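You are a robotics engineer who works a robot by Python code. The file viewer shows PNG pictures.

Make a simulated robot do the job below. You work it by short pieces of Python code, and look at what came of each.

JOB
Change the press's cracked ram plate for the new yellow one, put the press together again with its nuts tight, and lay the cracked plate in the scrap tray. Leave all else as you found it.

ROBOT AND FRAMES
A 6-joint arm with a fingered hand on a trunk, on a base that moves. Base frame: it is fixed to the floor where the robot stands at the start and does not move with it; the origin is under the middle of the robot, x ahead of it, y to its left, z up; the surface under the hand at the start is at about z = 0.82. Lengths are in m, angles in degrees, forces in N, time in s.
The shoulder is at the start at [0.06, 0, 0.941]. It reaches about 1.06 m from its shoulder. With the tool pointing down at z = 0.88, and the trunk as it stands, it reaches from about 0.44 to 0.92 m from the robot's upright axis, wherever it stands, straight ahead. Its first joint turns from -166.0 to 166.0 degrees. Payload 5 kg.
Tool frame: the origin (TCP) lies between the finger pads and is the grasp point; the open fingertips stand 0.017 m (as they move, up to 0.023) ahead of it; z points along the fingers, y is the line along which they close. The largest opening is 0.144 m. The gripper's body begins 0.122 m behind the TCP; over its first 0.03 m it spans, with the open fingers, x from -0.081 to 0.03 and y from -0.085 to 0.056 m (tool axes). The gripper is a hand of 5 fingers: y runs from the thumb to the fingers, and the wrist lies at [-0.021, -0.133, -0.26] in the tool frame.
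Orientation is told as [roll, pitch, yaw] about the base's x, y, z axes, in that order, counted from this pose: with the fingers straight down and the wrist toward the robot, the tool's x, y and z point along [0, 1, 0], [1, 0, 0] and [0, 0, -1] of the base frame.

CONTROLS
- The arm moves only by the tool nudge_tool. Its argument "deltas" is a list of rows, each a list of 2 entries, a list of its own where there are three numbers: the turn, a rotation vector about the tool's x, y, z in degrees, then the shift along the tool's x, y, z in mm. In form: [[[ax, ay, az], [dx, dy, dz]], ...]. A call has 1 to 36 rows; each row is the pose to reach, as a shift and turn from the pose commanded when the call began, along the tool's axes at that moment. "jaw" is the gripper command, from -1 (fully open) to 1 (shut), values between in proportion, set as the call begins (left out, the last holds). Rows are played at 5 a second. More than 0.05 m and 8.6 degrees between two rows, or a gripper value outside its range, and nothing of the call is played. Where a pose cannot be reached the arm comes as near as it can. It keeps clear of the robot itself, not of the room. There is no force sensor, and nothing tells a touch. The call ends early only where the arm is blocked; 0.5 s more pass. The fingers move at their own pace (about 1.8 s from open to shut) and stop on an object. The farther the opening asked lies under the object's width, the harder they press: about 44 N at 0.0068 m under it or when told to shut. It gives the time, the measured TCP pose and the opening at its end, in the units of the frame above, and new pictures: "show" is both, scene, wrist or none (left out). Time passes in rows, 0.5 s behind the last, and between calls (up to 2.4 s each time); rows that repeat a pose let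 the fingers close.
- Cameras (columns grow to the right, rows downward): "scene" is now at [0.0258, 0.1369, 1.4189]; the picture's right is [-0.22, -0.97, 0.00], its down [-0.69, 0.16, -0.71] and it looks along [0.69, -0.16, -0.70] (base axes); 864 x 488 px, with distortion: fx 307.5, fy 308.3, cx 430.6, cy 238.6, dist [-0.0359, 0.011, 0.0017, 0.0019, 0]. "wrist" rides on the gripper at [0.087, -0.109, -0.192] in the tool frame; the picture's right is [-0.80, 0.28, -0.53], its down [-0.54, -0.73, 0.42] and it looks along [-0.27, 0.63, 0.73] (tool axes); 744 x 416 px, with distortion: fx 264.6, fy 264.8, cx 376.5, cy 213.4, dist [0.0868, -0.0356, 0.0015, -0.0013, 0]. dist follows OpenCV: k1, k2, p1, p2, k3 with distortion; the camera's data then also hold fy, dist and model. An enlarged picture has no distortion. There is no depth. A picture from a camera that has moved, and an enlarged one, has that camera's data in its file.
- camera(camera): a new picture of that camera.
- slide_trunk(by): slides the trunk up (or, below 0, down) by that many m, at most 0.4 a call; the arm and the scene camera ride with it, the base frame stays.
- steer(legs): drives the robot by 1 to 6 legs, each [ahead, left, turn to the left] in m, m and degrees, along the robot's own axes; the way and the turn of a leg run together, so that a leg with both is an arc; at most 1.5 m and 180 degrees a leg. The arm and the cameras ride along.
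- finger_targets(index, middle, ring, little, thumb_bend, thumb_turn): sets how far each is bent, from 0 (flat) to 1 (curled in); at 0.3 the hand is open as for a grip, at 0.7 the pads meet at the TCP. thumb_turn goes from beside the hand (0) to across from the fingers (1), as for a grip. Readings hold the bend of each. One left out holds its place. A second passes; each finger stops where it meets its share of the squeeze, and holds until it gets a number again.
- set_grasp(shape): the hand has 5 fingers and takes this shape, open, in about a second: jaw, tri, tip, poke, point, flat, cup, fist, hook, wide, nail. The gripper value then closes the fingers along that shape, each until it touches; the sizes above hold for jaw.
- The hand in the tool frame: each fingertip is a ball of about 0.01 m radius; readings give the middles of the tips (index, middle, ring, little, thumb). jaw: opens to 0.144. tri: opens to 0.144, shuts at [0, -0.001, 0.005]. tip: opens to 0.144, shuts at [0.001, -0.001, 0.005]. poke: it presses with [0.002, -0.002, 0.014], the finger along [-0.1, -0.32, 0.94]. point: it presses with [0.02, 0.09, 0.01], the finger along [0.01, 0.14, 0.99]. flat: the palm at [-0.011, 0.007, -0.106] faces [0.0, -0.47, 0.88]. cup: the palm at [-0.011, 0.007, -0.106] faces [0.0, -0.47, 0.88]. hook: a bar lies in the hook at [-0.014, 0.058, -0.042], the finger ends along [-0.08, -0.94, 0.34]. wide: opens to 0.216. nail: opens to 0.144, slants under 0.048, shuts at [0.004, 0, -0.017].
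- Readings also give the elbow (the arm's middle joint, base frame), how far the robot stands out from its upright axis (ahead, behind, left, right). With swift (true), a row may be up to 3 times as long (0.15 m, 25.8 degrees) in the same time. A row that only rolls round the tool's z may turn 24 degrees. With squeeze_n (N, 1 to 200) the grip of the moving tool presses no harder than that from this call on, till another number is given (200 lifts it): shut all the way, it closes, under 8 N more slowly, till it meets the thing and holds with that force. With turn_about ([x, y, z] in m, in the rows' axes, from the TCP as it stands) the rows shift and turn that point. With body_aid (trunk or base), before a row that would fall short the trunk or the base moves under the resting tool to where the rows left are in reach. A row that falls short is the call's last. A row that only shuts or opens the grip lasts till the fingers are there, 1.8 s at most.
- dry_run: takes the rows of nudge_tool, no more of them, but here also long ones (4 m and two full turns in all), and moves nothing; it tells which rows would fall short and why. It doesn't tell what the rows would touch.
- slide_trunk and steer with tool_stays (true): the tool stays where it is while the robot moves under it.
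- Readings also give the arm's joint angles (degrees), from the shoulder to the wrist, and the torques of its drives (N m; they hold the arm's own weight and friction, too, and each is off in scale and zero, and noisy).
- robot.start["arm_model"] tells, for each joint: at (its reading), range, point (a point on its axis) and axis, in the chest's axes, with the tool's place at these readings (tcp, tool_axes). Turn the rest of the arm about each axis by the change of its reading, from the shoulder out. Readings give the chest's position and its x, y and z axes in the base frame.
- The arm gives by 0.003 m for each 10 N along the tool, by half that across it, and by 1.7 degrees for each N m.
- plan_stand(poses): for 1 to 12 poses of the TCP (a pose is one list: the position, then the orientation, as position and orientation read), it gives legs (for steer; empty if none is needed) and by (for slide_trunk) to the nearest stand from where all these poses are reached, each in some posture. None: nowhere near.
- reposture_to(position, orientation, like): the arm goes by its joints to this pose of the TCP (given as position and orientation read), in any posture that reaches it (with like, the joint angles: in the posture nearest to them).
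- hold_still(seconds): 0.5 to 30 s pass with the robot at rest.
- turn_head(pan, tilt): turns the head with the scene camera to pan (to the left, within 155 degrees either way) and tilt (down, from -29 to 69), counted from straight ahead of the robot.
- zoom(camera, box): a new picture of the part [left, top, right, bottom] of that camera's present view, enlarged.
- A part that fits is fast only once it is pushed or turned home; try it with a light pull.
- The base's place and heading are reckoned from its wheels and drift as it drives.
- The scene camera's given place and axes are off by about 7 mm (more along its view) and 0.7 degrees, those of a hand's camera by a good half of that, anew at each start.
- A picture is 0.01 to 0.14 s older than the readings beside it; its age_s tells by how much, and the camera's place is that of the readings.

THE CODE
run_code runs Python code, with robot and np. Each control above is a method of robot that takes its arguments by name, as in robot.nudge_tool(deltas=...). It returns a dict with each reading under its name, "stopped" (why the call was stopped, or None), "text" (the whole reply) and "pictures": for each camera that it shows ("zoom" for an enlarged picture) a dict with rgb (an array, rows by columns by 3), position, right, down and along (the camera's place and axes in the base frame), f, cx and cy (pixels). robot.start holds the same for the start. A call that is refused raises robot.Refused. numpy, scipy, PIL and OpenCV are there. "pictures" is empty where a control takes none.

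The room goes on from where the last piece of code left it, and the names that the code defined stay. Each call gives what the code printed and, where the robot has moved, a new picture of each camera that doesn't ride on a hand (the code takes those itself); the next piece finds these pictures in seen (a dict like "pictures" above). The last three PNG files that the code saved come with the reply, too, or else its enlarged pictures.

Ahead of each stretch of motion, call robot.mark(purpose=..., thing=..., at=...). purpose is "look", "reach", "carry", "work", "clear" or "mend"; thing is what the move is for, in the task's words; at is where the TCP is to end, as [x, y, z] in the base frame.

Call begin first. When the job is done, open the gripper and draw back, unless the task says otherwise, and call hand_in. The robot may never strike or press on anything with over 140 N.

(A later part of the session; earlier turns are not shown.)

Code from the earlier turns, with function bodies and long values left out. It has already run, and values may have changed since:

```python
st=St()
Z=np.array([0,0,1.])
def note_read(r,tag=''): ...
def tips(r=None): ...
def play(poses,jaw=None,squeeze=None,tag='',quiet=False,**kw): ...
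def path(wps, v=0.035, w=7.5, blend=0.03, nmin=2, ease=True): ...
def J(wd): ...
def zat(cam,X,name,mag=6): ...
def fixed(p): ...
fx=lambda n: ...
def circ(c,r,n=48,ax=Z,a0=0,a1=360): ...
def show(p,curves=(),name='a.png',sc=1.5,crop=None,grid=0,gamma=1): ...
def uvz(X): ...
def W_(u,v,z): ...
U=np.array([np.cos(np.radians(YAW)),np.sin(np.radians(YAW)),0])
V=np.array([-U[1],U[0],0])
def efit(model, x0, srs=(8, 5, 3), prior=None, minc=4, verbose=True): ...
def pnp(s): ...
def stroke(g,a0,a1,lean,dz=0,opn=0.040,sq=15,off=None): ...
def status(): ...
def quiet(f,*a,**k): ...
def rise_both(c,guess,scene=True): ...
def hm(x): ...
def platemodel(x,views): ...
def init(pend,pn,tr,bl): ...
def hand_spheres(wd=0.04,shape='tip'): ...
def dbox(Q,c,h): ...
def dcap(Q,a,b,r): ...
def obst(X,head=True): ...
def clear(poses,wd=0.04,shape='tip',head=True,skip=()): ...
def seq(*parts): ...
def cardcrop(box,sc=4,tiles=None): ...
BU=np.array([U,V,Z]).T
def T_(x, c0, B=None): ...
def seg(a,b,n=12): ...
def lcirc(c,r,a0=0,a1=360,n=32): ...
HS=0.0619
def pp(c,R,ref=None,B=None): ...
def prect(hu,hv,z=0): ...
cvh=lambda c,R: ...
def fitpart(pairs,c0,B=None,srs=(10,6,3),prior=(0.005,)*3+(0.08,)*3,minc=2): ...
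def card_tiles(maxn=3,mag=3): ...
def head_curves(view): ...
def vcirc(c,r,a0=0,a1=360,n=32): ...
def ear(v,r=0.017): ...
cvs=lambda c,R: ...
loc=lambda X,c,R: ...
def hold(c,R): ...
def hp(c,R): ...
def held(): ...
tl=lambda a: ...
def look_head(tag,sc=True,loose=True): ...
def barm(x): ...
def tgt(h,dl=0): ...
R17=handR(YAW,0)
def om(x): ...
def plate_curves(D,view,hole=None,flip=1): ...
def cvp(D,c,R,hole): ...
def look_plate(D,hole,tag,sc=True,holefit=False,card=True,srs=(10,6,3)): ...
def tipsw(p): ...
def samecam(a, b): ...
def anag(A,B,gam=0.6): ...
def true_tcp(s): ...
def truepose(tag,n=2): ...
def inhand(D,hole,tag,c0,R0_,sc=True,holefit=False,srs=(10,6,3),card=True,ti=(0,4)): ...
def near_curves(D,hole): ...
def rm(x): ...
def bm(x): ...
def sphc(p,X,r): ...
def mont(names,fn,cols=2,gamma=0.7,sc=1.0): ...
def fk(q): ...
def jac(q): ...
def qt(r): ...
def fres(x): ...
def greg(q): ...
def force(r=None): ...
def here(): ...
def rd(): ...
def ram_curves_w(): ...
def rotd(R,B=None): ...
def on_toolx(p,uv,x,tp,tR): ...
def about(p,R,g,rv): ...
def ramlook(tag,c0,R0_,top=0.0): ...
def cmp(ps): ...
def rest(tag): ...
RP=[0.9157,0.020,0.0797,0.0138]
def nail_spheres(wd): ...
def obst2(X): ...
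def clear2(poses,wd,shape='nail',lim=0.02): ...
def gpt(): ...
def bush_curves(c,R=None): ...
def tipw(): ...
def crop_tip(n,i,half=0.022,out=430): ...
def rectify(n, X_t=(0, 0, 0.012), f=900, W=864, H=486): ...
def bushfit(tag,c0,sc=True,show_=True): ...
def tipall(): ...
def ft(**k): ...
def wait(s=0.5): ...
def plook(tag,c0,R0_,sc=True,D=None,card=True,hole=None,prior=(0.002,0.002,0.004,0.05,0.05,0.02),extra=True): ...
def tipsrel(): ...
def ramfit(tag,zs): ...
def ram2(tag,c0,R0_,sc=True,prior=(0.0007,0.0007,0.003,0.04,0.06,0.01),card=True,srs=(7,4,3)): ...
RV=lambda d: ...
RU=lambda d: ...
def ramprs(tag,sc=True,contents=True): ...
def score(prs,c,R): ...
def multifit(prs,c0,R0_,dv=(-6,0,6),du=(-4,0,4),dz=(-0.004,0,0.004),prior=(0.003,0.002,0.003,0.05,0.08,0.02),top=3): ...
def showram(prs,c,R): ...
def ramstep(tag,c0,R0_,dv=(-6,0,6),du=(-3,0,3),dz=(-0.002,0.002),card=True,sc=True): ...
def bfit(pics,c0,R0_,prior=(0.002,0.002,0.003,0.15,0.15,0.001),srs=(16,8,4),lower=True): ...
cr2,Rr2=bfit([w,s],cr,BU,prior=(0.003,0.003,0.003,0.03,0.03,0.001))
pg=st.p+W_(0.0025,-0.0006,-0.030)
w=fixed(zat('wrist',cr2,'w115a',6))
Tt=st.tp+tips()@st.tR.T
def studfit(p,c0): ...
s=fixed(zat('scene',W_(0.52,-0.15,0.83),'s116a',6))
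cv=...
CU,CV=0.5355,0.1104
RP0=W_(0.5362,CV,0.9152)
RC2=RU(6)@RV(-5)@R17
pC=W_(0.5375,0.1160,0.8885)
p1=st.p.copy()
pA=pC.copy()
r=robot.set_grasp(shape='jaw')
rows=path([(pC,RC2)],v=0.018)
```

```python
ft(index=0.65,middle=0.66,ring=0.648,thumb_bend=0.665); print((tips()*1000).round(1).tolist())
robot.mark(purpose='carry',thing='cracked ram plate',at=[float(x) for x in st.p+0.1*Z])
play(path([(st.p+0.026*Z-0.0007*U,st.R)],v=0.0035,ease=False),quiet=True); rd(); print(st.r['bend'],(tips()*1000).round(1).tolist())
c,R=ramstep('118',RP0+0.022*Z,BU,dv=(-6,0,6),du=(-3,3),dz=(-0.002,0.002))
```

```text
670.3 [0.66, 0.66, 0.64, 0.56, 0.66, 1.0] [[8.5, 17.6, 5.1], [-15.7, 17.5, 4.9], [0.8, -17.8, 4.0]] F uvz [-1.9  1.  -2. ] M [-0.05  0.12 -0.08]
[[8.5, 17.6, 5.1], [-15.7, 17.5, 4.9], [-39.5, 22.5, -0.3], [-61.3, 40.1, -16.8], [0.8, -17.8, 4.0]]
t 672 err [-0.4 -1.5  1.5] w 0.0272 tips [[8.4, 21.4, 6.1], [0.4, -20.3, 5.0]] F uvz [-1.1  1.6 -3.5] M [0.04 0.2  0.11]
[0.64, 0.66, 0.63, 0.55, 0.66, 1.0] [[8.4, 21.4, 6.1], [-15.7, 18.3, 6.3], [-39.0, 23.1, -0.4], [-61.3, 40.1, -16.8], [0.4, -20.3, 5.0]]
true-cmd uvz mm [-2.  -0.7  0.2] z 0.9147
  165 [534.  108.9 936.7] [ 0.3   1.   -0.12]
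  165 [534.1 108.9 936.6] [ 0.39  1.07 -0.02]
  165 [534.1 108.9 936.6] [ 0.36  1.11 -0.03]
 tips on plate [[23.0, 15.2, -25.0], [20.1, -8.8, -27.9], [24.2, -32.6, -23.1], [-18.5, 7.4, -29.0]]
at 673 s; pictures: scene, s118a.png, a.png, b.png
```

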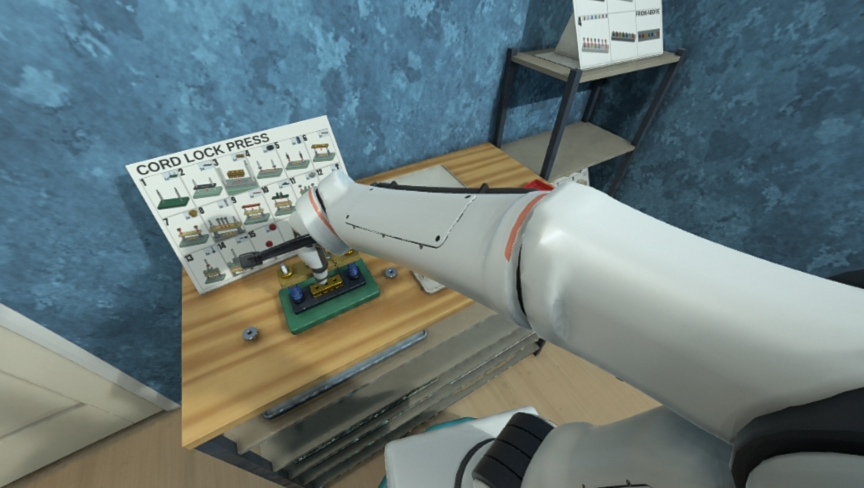

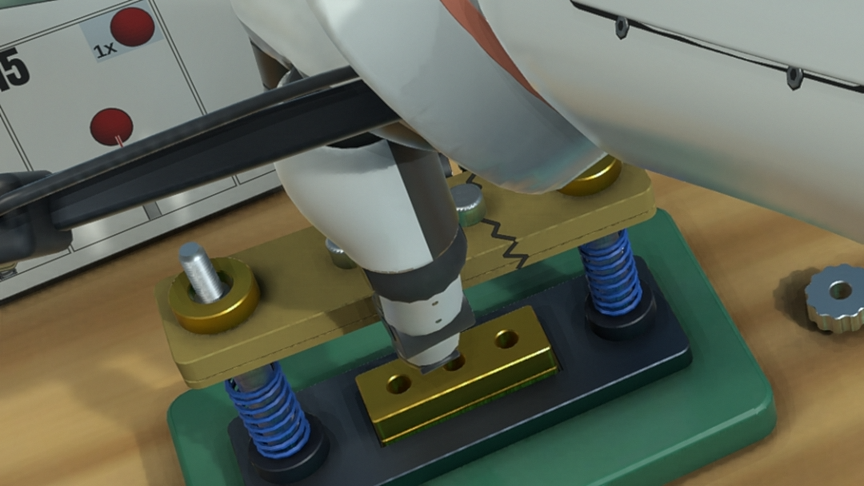

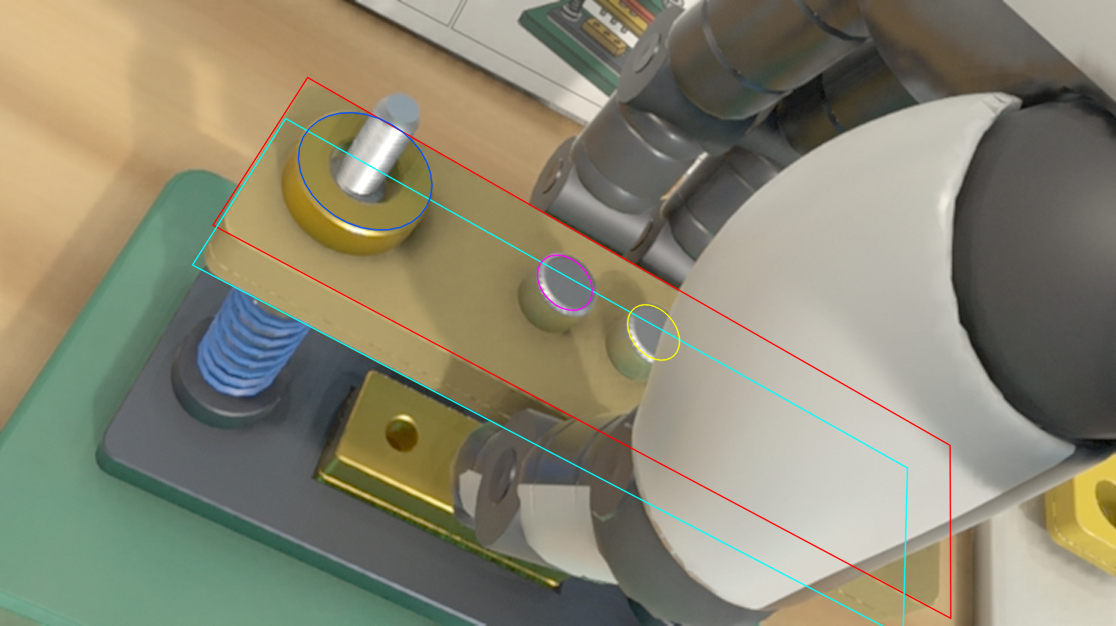

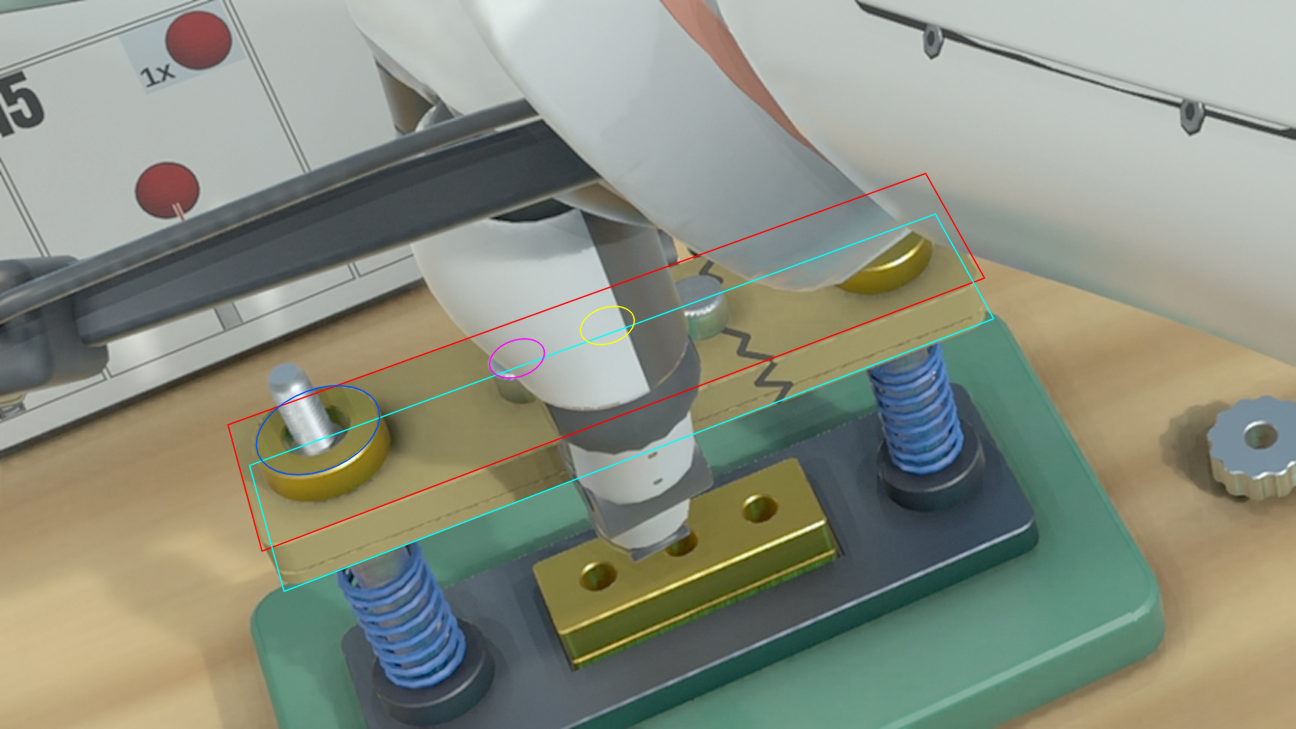

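```python
play(path([(st.p+0.029*Z-0.0006*U,st.R)],v=0.0045,ease=False),quiet=True); rd(); print(st.r['bend'],(tips()*1000).round(1).tolist())
c,R=ramstep('119',c+0.029*Z,BU,dv=(-12,-5,2,9,16),du=(-3,3),dz=(-0.002,0.002))
```

```text
t 674 err [-0.7  0.7 -9.1] w 0.0271 tips [[8.4, 21.4, 6.1], [0.4, -20.3, 5.0]] F uvz [  1.5  -0.7 -26.9] M [-0.15  0.16 -0.01]
[0.64, 0.66, 0.62, 0.56, 0.66, 1.0] [[8.4, 21.4, 6.1], [-17.1, 19.0, 5.1], [-38.6, 24.5, 0.9], [-61.3, 40.1, -16.8], [0.4, -20.3, 5.0]]
true-cmd uvz mm [ -1.4   0.3 -10.2] z 0.9333
  132 [532.5 107.5 954.1] [ 5.57 -2.66 -2.48]
  106 [537.2 106.9 960. ] [ 0.24 -8.18  1.34]
  97 [538.9 107.7 957.8] [ 5.21 -8.97  4.11]
 tips on plate [[22.0, 16.4, -27.2], [20.8, -9.2, -26.6], [27.3, -30.5, -22.5], [-19.3, 6.3, -27.1]]
at 675 s; pictures: scene, s119a.png, a.png, b.png
```

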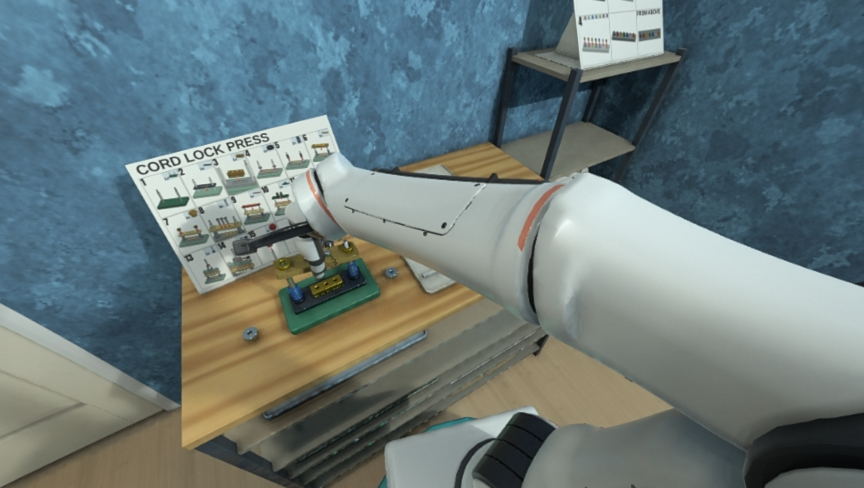

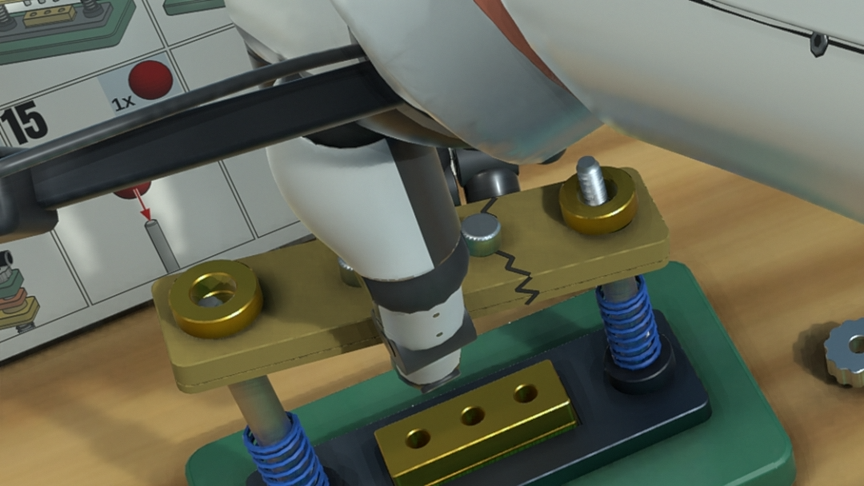

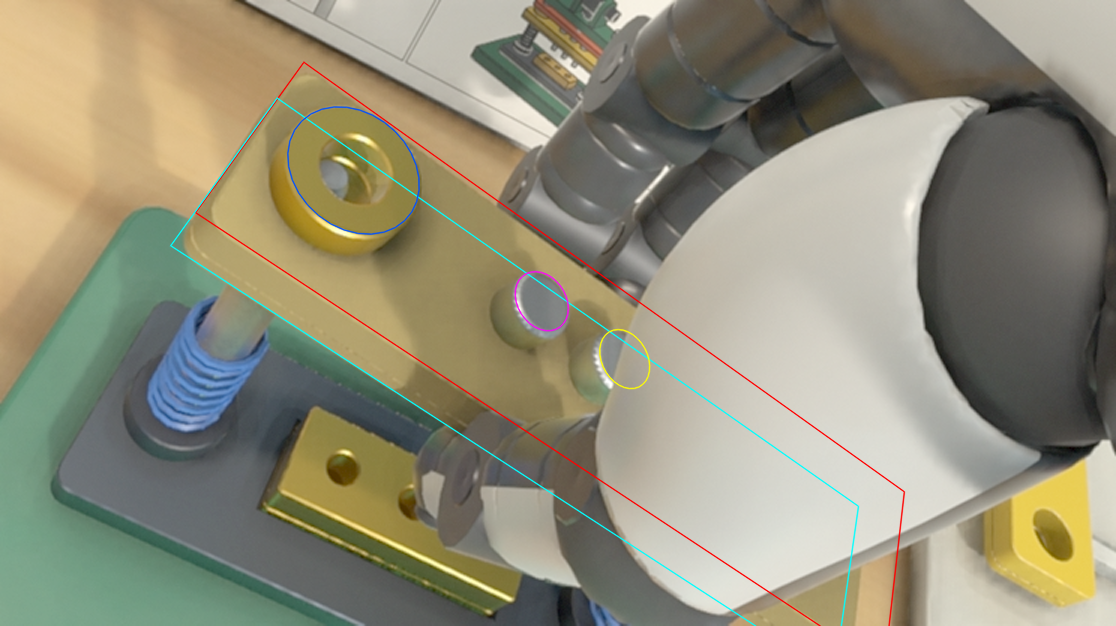

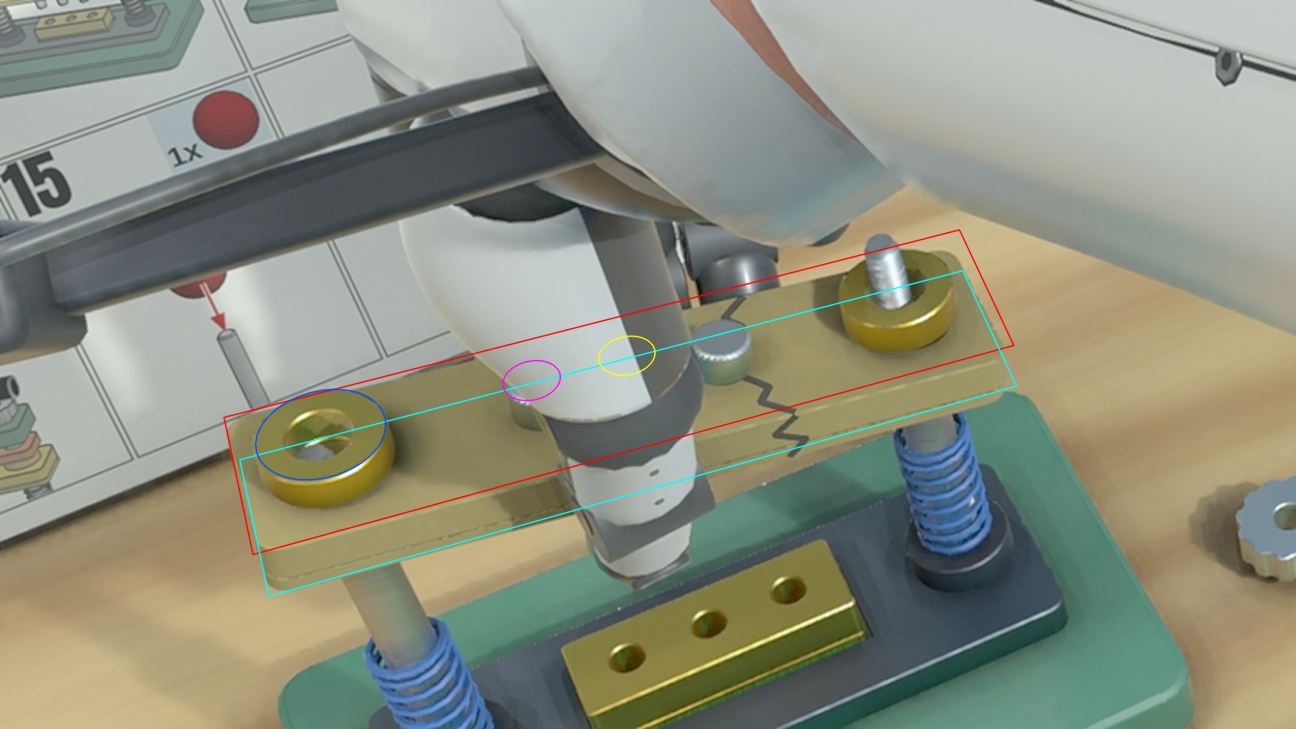

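```python
robot.mark(purpose='mend',thing='cracked ram plate',at=[float(x) for x in st.p-0.013*Z])
g=st.p+0.012*Z-0.006*V
p1,R1=about(st.p,st.R,g,-7.0*U)
rows=path([(st.p-0.008*Z,st.R),(p1-0.013*Z,R1)],v=0.004,w=1.8,ease=False,blend=0.002)
play(rows,quiet=True); rd(); print(st.r['bend'],(tips()*1000).round(1).tolist())
c,R=ramstep('120',W_(0.534,0.109,0.951),RU(4)@BU,dv=(-8,-2,4),du=(-4,0,4),dz=(-0.002,0.002))
```

```text
t 676 err [-1.2 -0.8  0.7] w 0.0255 tips [[7.9, 20.6, 4.9], [-1.4, -18.7, 4.7]] F uvz [-4.3 -1.2 -3.6] M [-0.1   0.23 -0.11]
[0.64, 0.66, 0.71, 0.56, 0.67, 1.0] [[7.9, 20.6, 4.9], [-14.4, 17.3, 5.8], [-37.6, 9.8, -5.4], [-61.3, 40.1, -16.8], [-1.4, -18.7, 4.7]]
true-cmd uvz mm [-1.9 -0.2  1.4] z 0.9313
  104 [532.5 110.5 949.7] [ 2.09 -0.    0.7 ]
  102 [532.6 110.4 949.4] [ 2.09 -0.36  0.58]
  97 [530.9 110.2 954.1] [ 0.34 -8.06 -0.2 ]
 tips on plate [[22.9, 10.7, -22.0], [19.4, -11.6, -22.1], [10.8, -34.2, -10.4], [-16.4, 1.6, -24.7]]
at 676 s; pictures: scene, s120a.png, a.png, b.png
```

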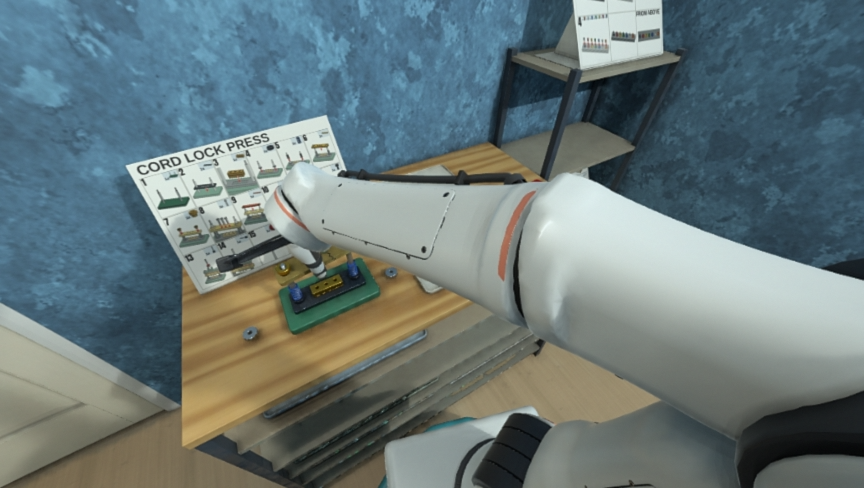

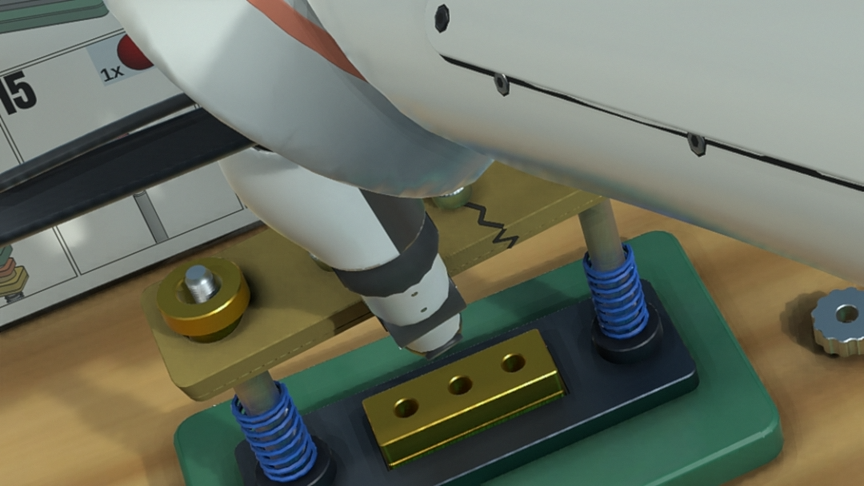

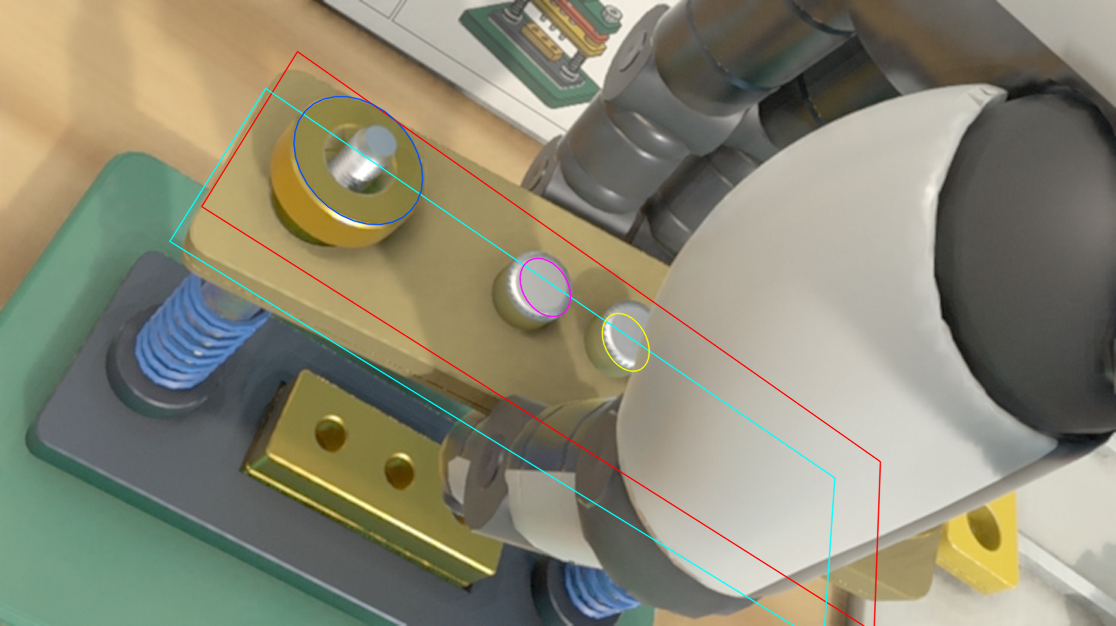

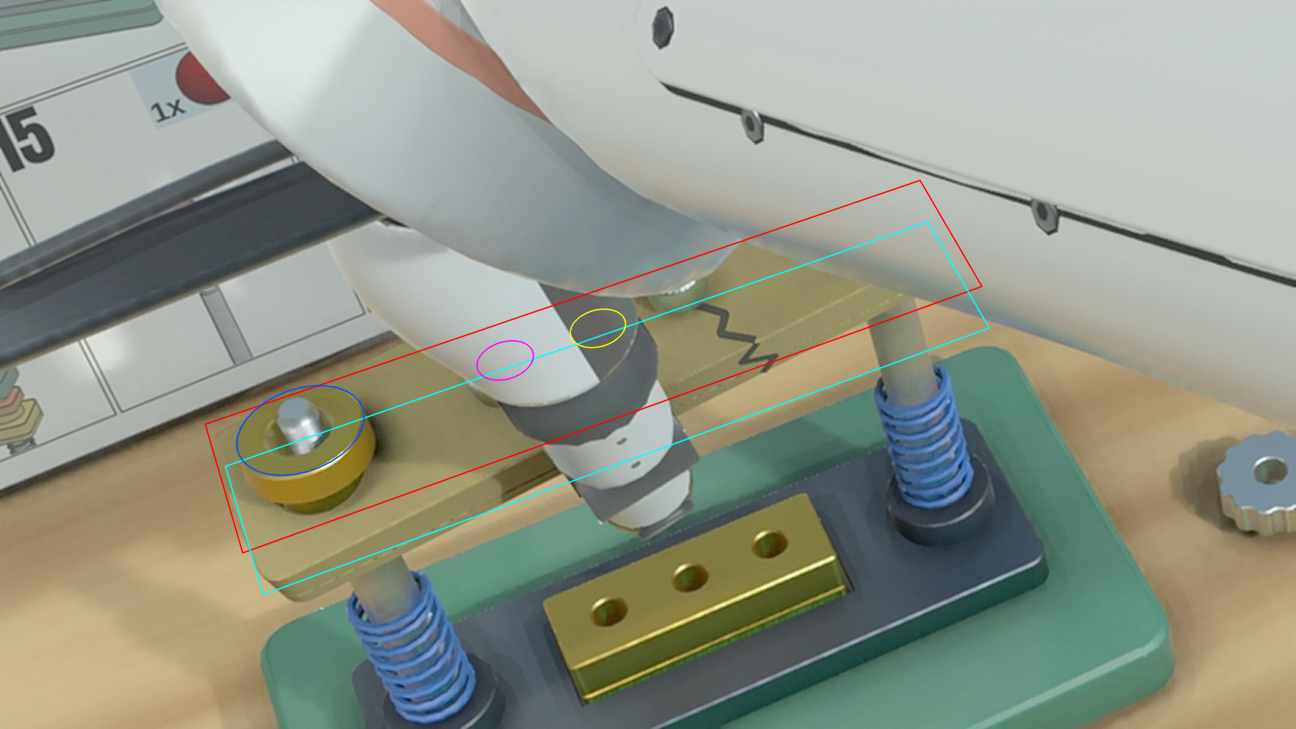

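```python
wait(1.0); print((tips()*1000).round(1).tolist(),status())
def ramprs2(tag):
    hu,hv,th=RP[1:4]
    w=fx('w'+tag+'a'); s=fx('s'+tag+'a')
    return [(w,ram_curves_w()+[lcirc([0,0.0199,0.008],0.0058)]),(s,[seg([-hu,0.02,0],[-hu,hv-0.008,0]),seg([-hu,0.02,-th],[-hu,hv-0.008,-th]),seg([hu,0.032,0],[hu,0.046,0]),seg([-0.014,hv,0],[0.014,hv,0]),seg([-hu,-0.022,0],[-hu,-0.06,0]),seg([-hu,-0.022,-th],[-hu,-0.06,-th])])]
def ramstep2(tag,c0,R0_,dv=(-6,0,6),du=(-3,0,3),dz=(-0.002,0.002)):
    truepose(tag); zat('wrist',c0+0.02*R0_[:,1],'w'+tag+'a',2.8); zat('scene',c0,'s'+tag+'a',6)
    PR=ramprs2(tag); c,R=multifit(PR,c0,R0_,dv=dv,du=du,dz=dz); showram(PR,c,R); return c,R
c,R=ramstep2('121',W_(0.532,0.110,0.951),RU(-5)@RV(-14)@BU,dv=(-5,0,5),du=(-3,0,3),dz=(-0.003,0.002))
```

```text
677.3 [0.65, 0.66, 0.71, 0.56, 0.65, 1.0] [[8.5, 19.3, 5.2], [-14.4, 17.3, 5.8], [-0.3, -16.7, 2.4]] F uvz [-3.9 -1.5 -5.1] M [0.02 0.08 0.07]
[[8.5, 19.3, 5.2], [-14.4, 17.3, 5.8], [-37.6, 9.8, -5.4], [-61.3, 40.1, -16.8], [-0.3, -16.7, 2.4]] t 677 err [-1.2 -1.1  0.4] w 0.0234 tips [[8.5, 19.3, 5.2], [-0.3, -16.7, 2.4]]
true-cmd uvz mm [-2.  -0.4  1.2] z 0.9311
  96 [534.6 112.  955.1] [ -6.75 -13.46   3.55]
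  96 [534.6 112.  955.1] [ -6.78 -13.46   3.55]
  94 [535.2 111.9 954.2] [ -5.69 -13.66   3.99]
 tips on plate [[13.1, 13.1, -30.0], [9.5, -9.5, -32.5], [2.2, -33.3, -22.6], [-22.6, 5.9, -22.7]]
at 677 s; pictures: scene, s121a.png, a.png, b.png
```

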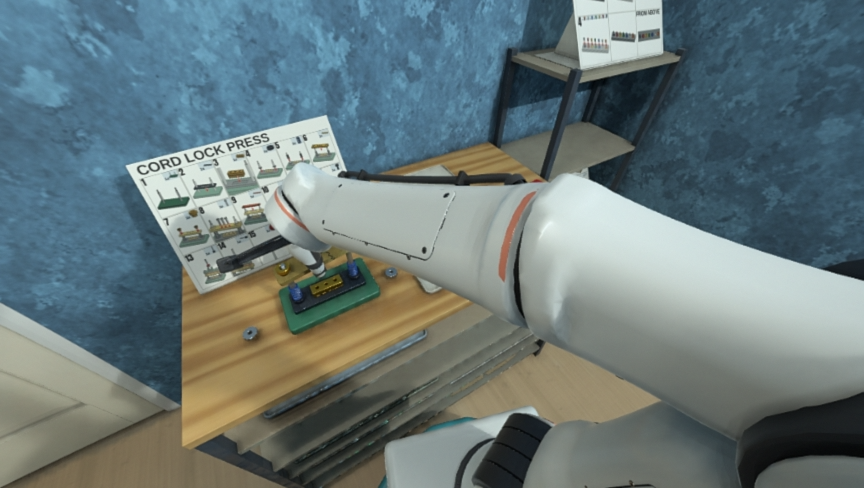

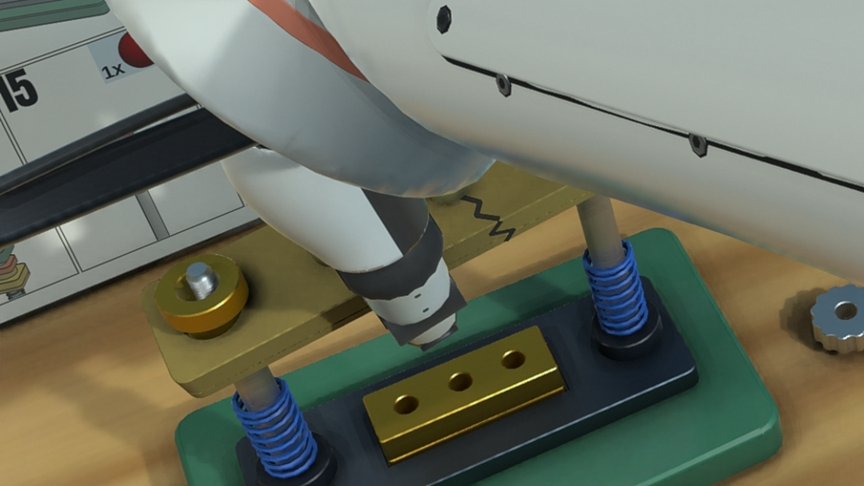

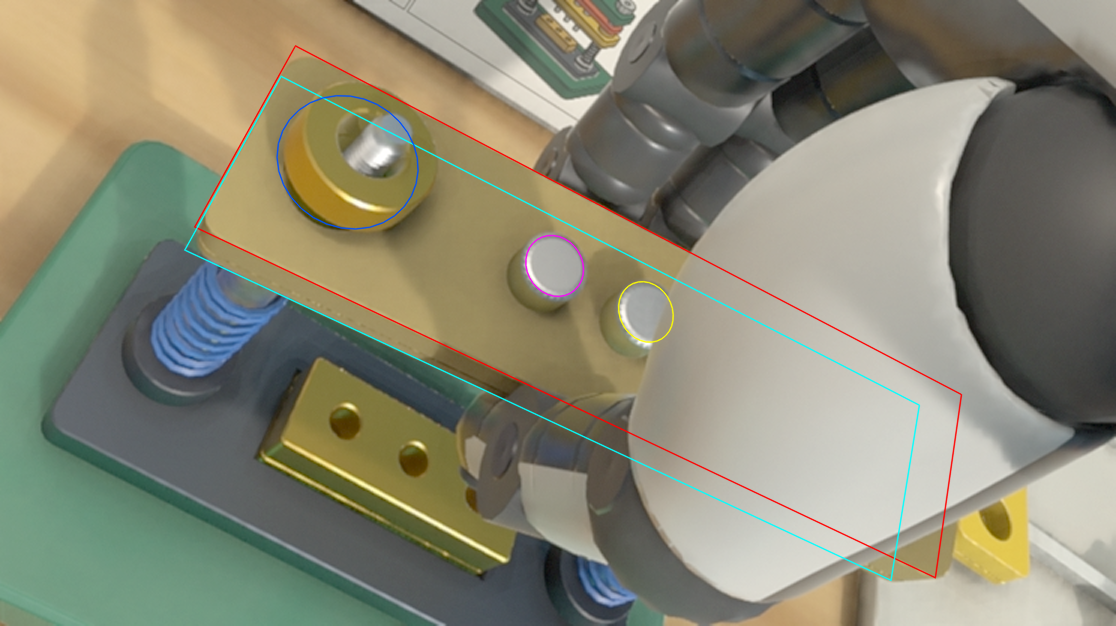

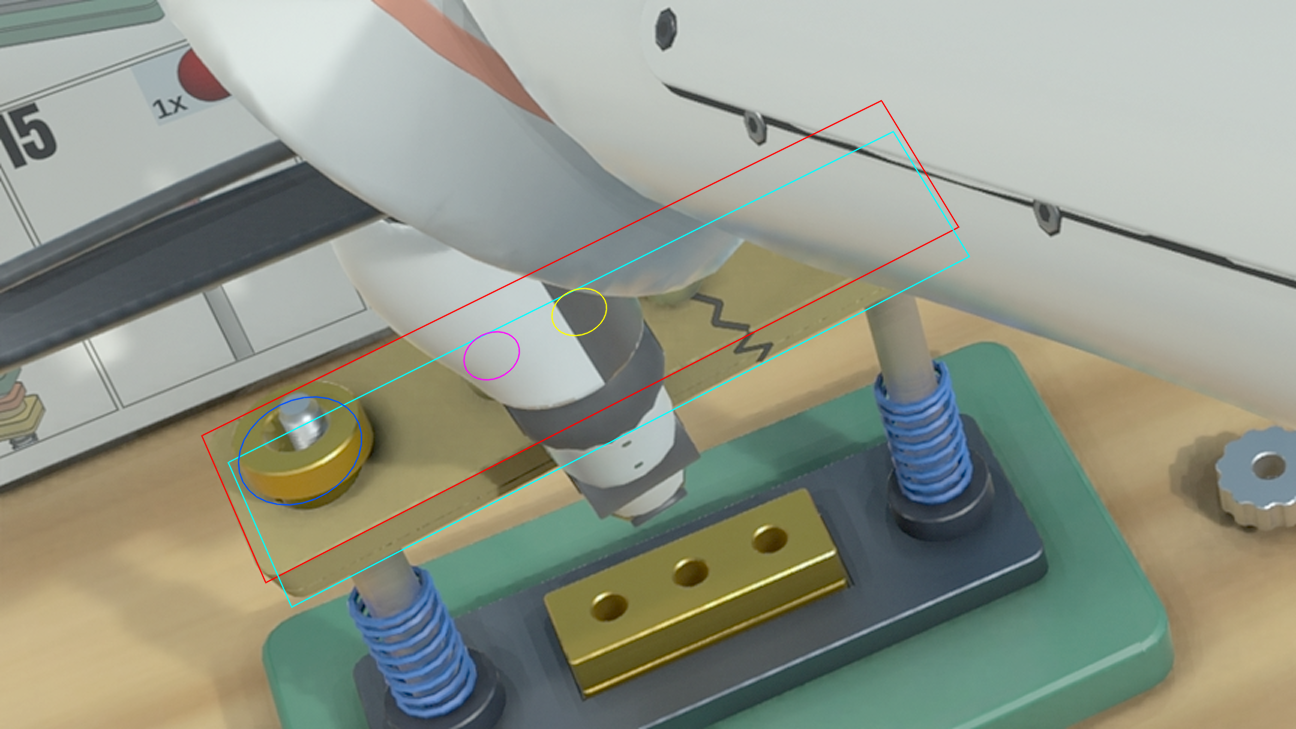

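```python
robot.mark(purpose='carry',thing='cracked ram plate',at=[float(x) for x in st.p+0.06*Z])
g=c-0.012*R[:,2]-(st.tp-st.p)
p1,R1=about(st.p,st.R,g,6.5*U)
play(path([(p1+0.0095*Z-0.0005*U,R1)],v=0.0016,w=1.0,ease=False),quiet=True); rd(); print(st.r['bend'],(tips()*1000).round(1).tolist())
c,R=ramstep2('122',c+0.009*Z,RV(-10)@BU,dv=(-7,0,7,14),du=(-4,0,4),dz=(-0.003,0.002))
```

```text
t 679 err [-1.1 -0.   0.6] w 0.0257 tips [[7.7, 20.9, 7.2], [-0.3, -19.2, 5.4]] F uvz [-0.5 -1.4 -5. ] M [ 0.03  0.15 -0.07]
[0.63, 0.66, 0.71, 0.56, 0.66, 1.0] [[7.7, 20.9, 7.2], [-14.4, 17.3, 5.8], [-36.8, 8.9, -5.8], [-61.3, 40.1, -16.8], [-0.3, -19.2, 5.4]]
true-cmd uvz mm [-1.9 -0.3 -0.7] z 0.9392
  102 [532.4 112.3 962.8] [ -8.09 -11.62   0.65]
  101 [532.3 112.3 962.9] [ -8.1  -11.58   0.65]
  101 [532.4 112.3 962.8] [ -8.03 -11.6    0.72]
 tips on plate [[17.1, 15.4, -30.5], [12.7, -6.4, -33.7], [4.7, -30.7, -26.6], [-22.9, 7.8, -25.8]]
at 679 s; pictures: scene, s122a.png, a.png, b.png
```

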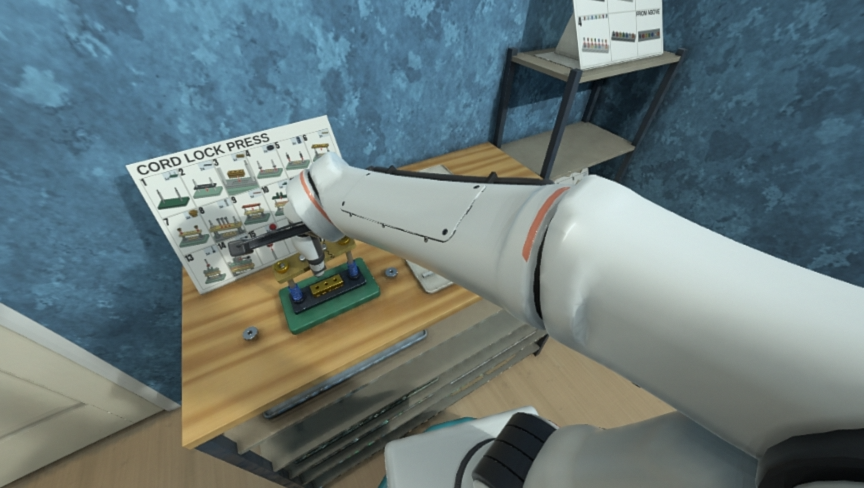

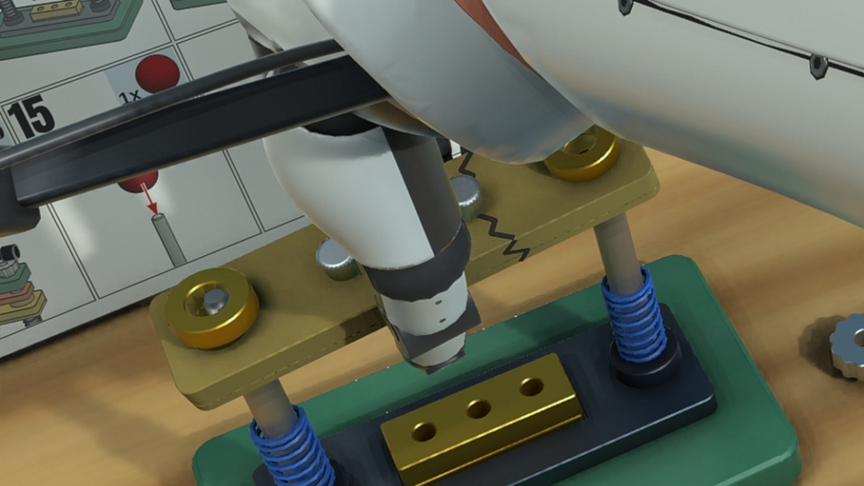

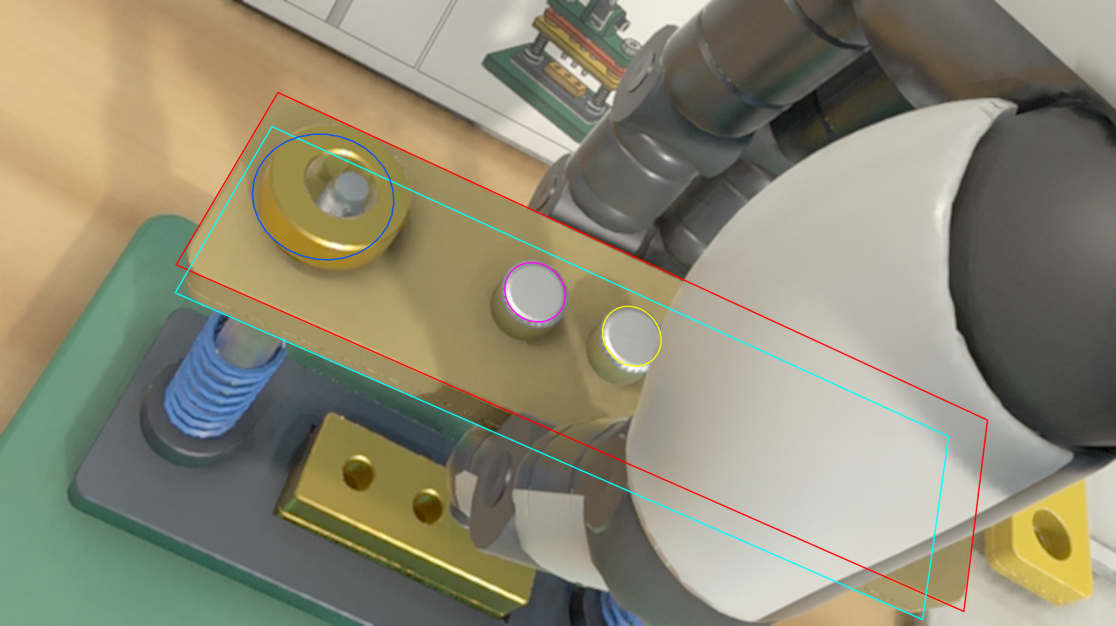

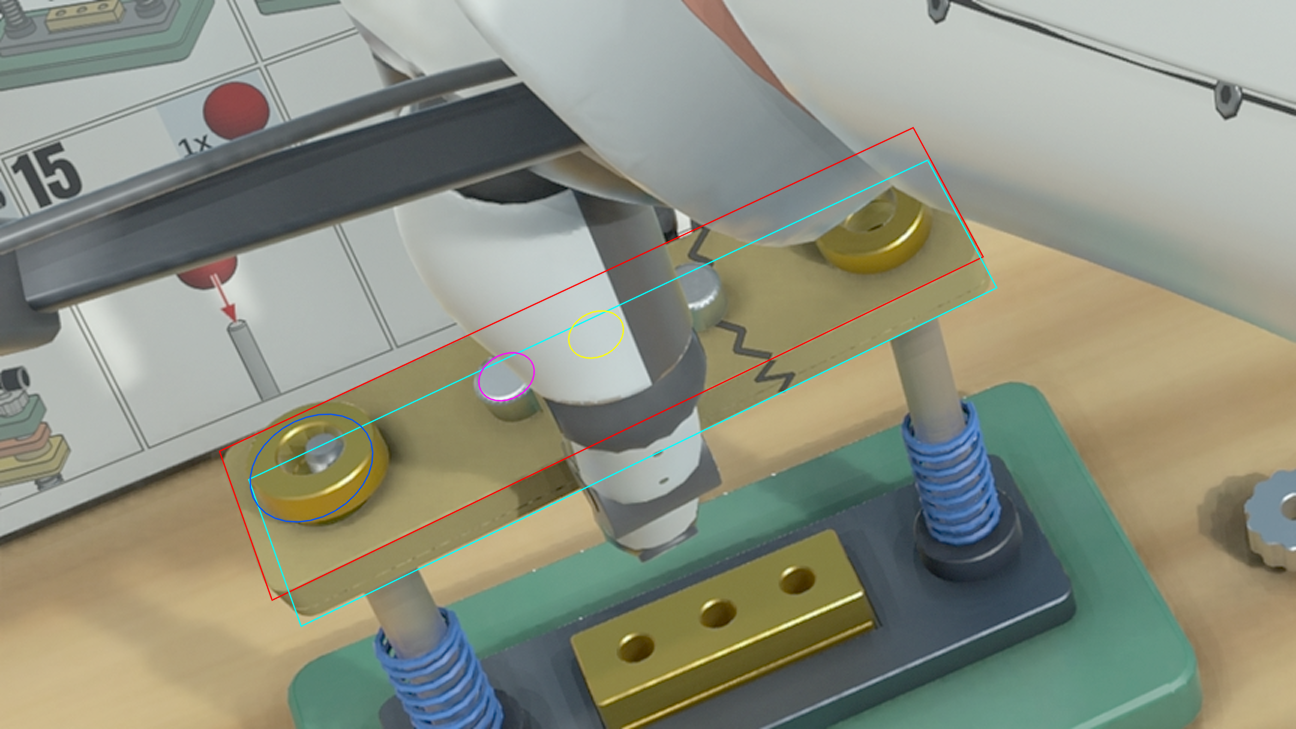

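```python
ft(ring=0.66); print((tips()*1000).round(1).tolist(),status())
c,R=ramstep2('123',c-0.002*Z,RU(-3)@RV(-6)@BU,dv=(-7,0,7,14),du=(-4,0,4),dz=(-0.003,0.002))
```

```text
680.4 [0.63, 0.66, 0.67, 0.56, 0.68, 1.0] [[7.4, 21.7, 5.5], [-14.4, 17.3, 5.8], [-1.1, -21.5, 6.2]] F uvz [ 1.5  1.5 -3.3] M [-0.02 -0.13  0.04]
[[7.4, 21.7, 5.5], [-14.4, 17.3, 5.8], [-37.0, 19.4, -3.6], [-61.3, 40.1, -16.8], [-1.1, -21.5, 6.2]] t 680 err [-0.9  1.2  0.6] w 0.0280 tips [[7.4, 21.7, 5.5], [-1.1, -21.5, 6.2]]
true-cmd uvz mm [-1.4  0.   0.5] z 0.9403
  88 [533.4 108.8 957. ] [  0.15 -18.15   0.89]
  84 [533.1 110.3 957.3] [ -0.43 -18.23   0.53]
  81 [533.1 111.4 957.3] [ -0.34 -18.24   0.6 ]
 tips on plate [[16.0, 14.4, -25.9], [10.7, -7.2, -26.9], [13.9, -30.5, -20.1], [-26.6, 7.0, -17.4]]
at 680 s; pictures: scene, s123a.png, a.png, b.png
```

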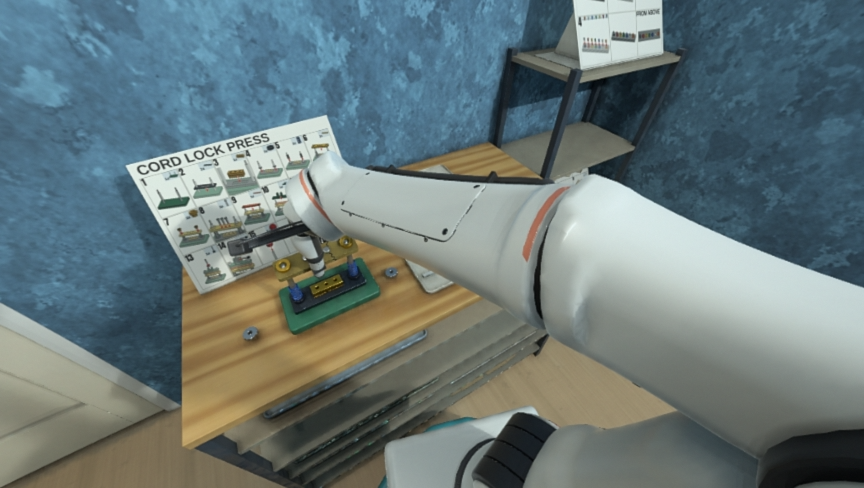

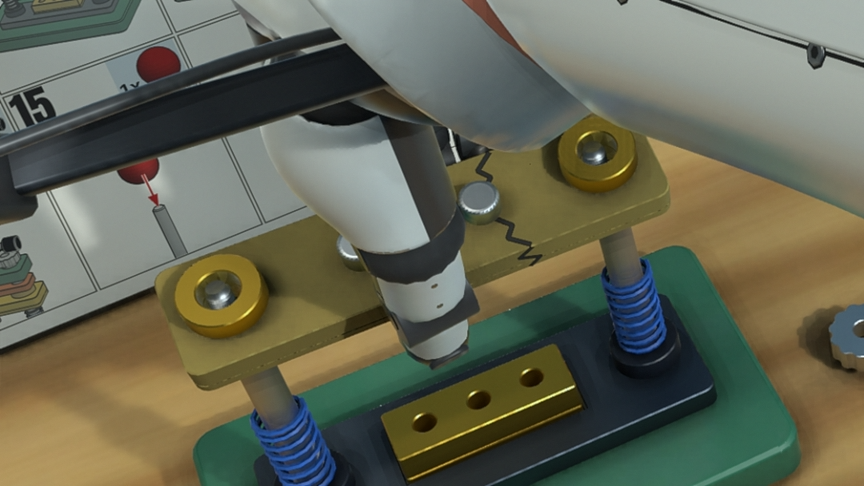

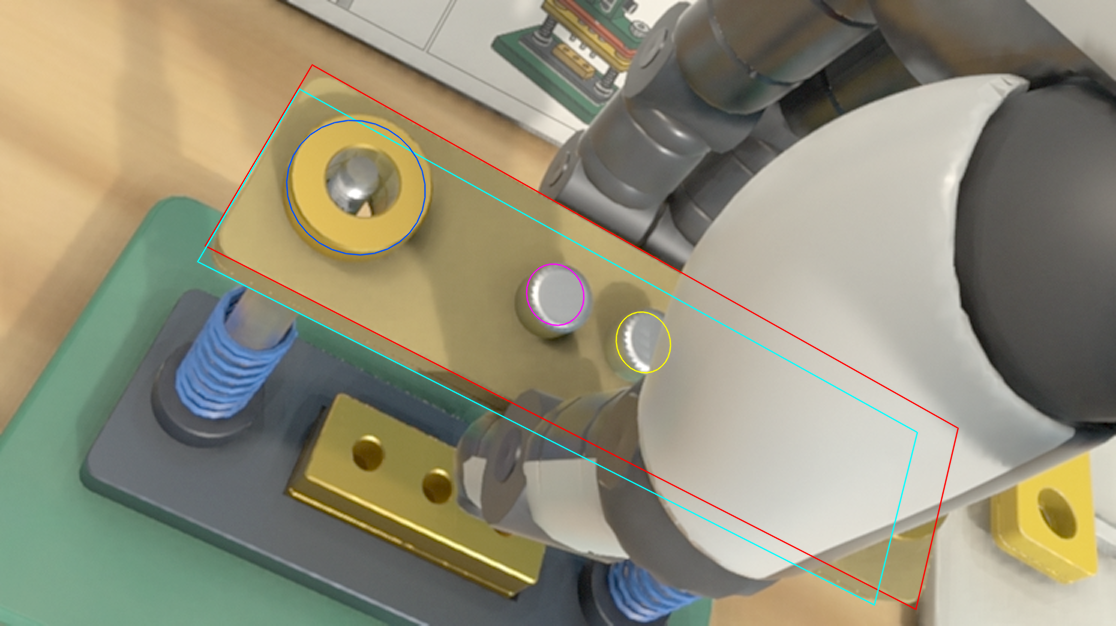

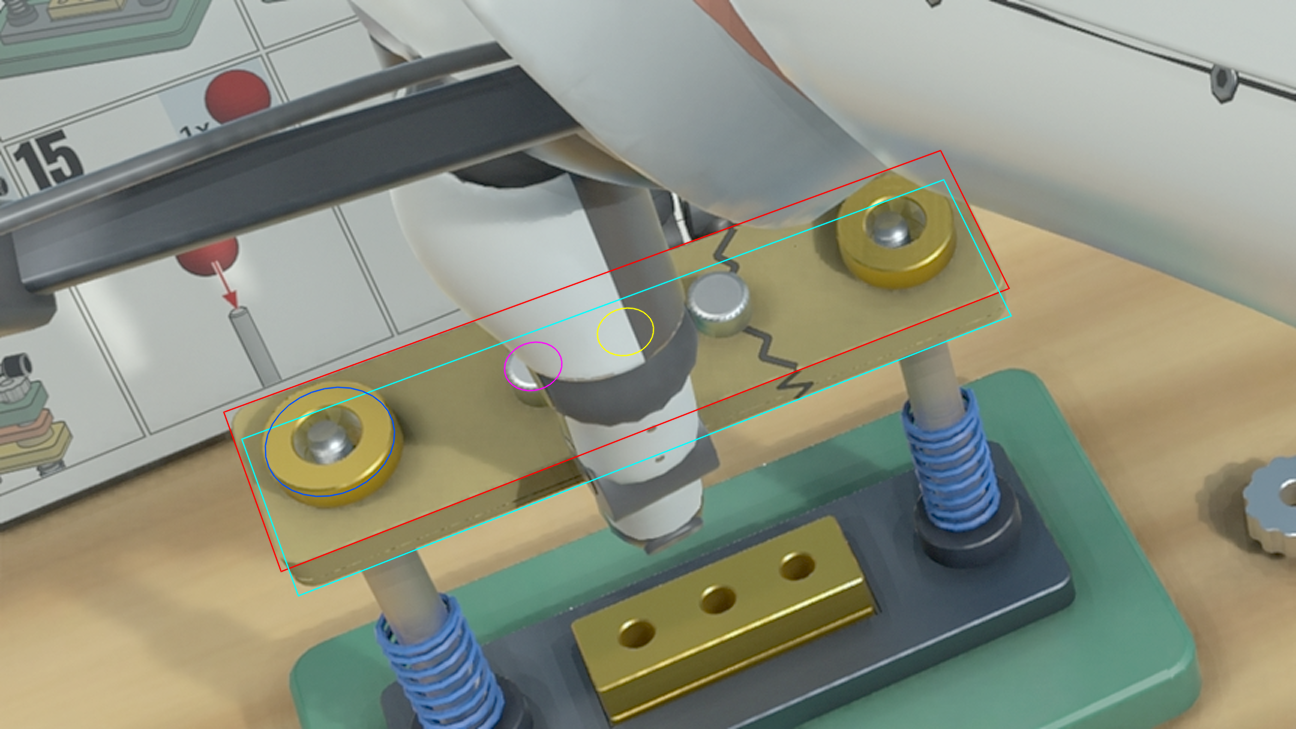

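```python
p1=st.p.copy(); p1[2]=0.917
robot.mark(purpose='mend',thing='cracked ram plate',at=[float(x) for x in p1-0.027*Z])
play(path([(p1,st.R)],v=0.002,ease=False),quiet=True); rd(); print(st.r['bend'],(tips()*1000).round(1).tolist())
zat('wrist',W_(CU,CV+0.04,0.94),'w124a',3); zat('scene',W_(CU,CV,0.935),'s124a',6)
```

```text
t 683 err [-0.9  0.3  1.5] w 0.0171 tips [[8.8, 21.3, 6.2], [0.9, -9.6, 2.5]] F uvz [-2.  -0.5 -0.3] M [-0.08  0.19 -0.1 ]
[0.63, 0.66, 0.67, 0.56, 0.67, 1.0] [[8.8, 21.3, 6.2], [-14.4, 17.3, 5.8], [-37.9, 18.6, -1.0], [-61.3, 40.1, -16.8], [0.9, -9.6, 2.5]]
at 683 s; pictures: scene, w124a.png, s124a.png
```

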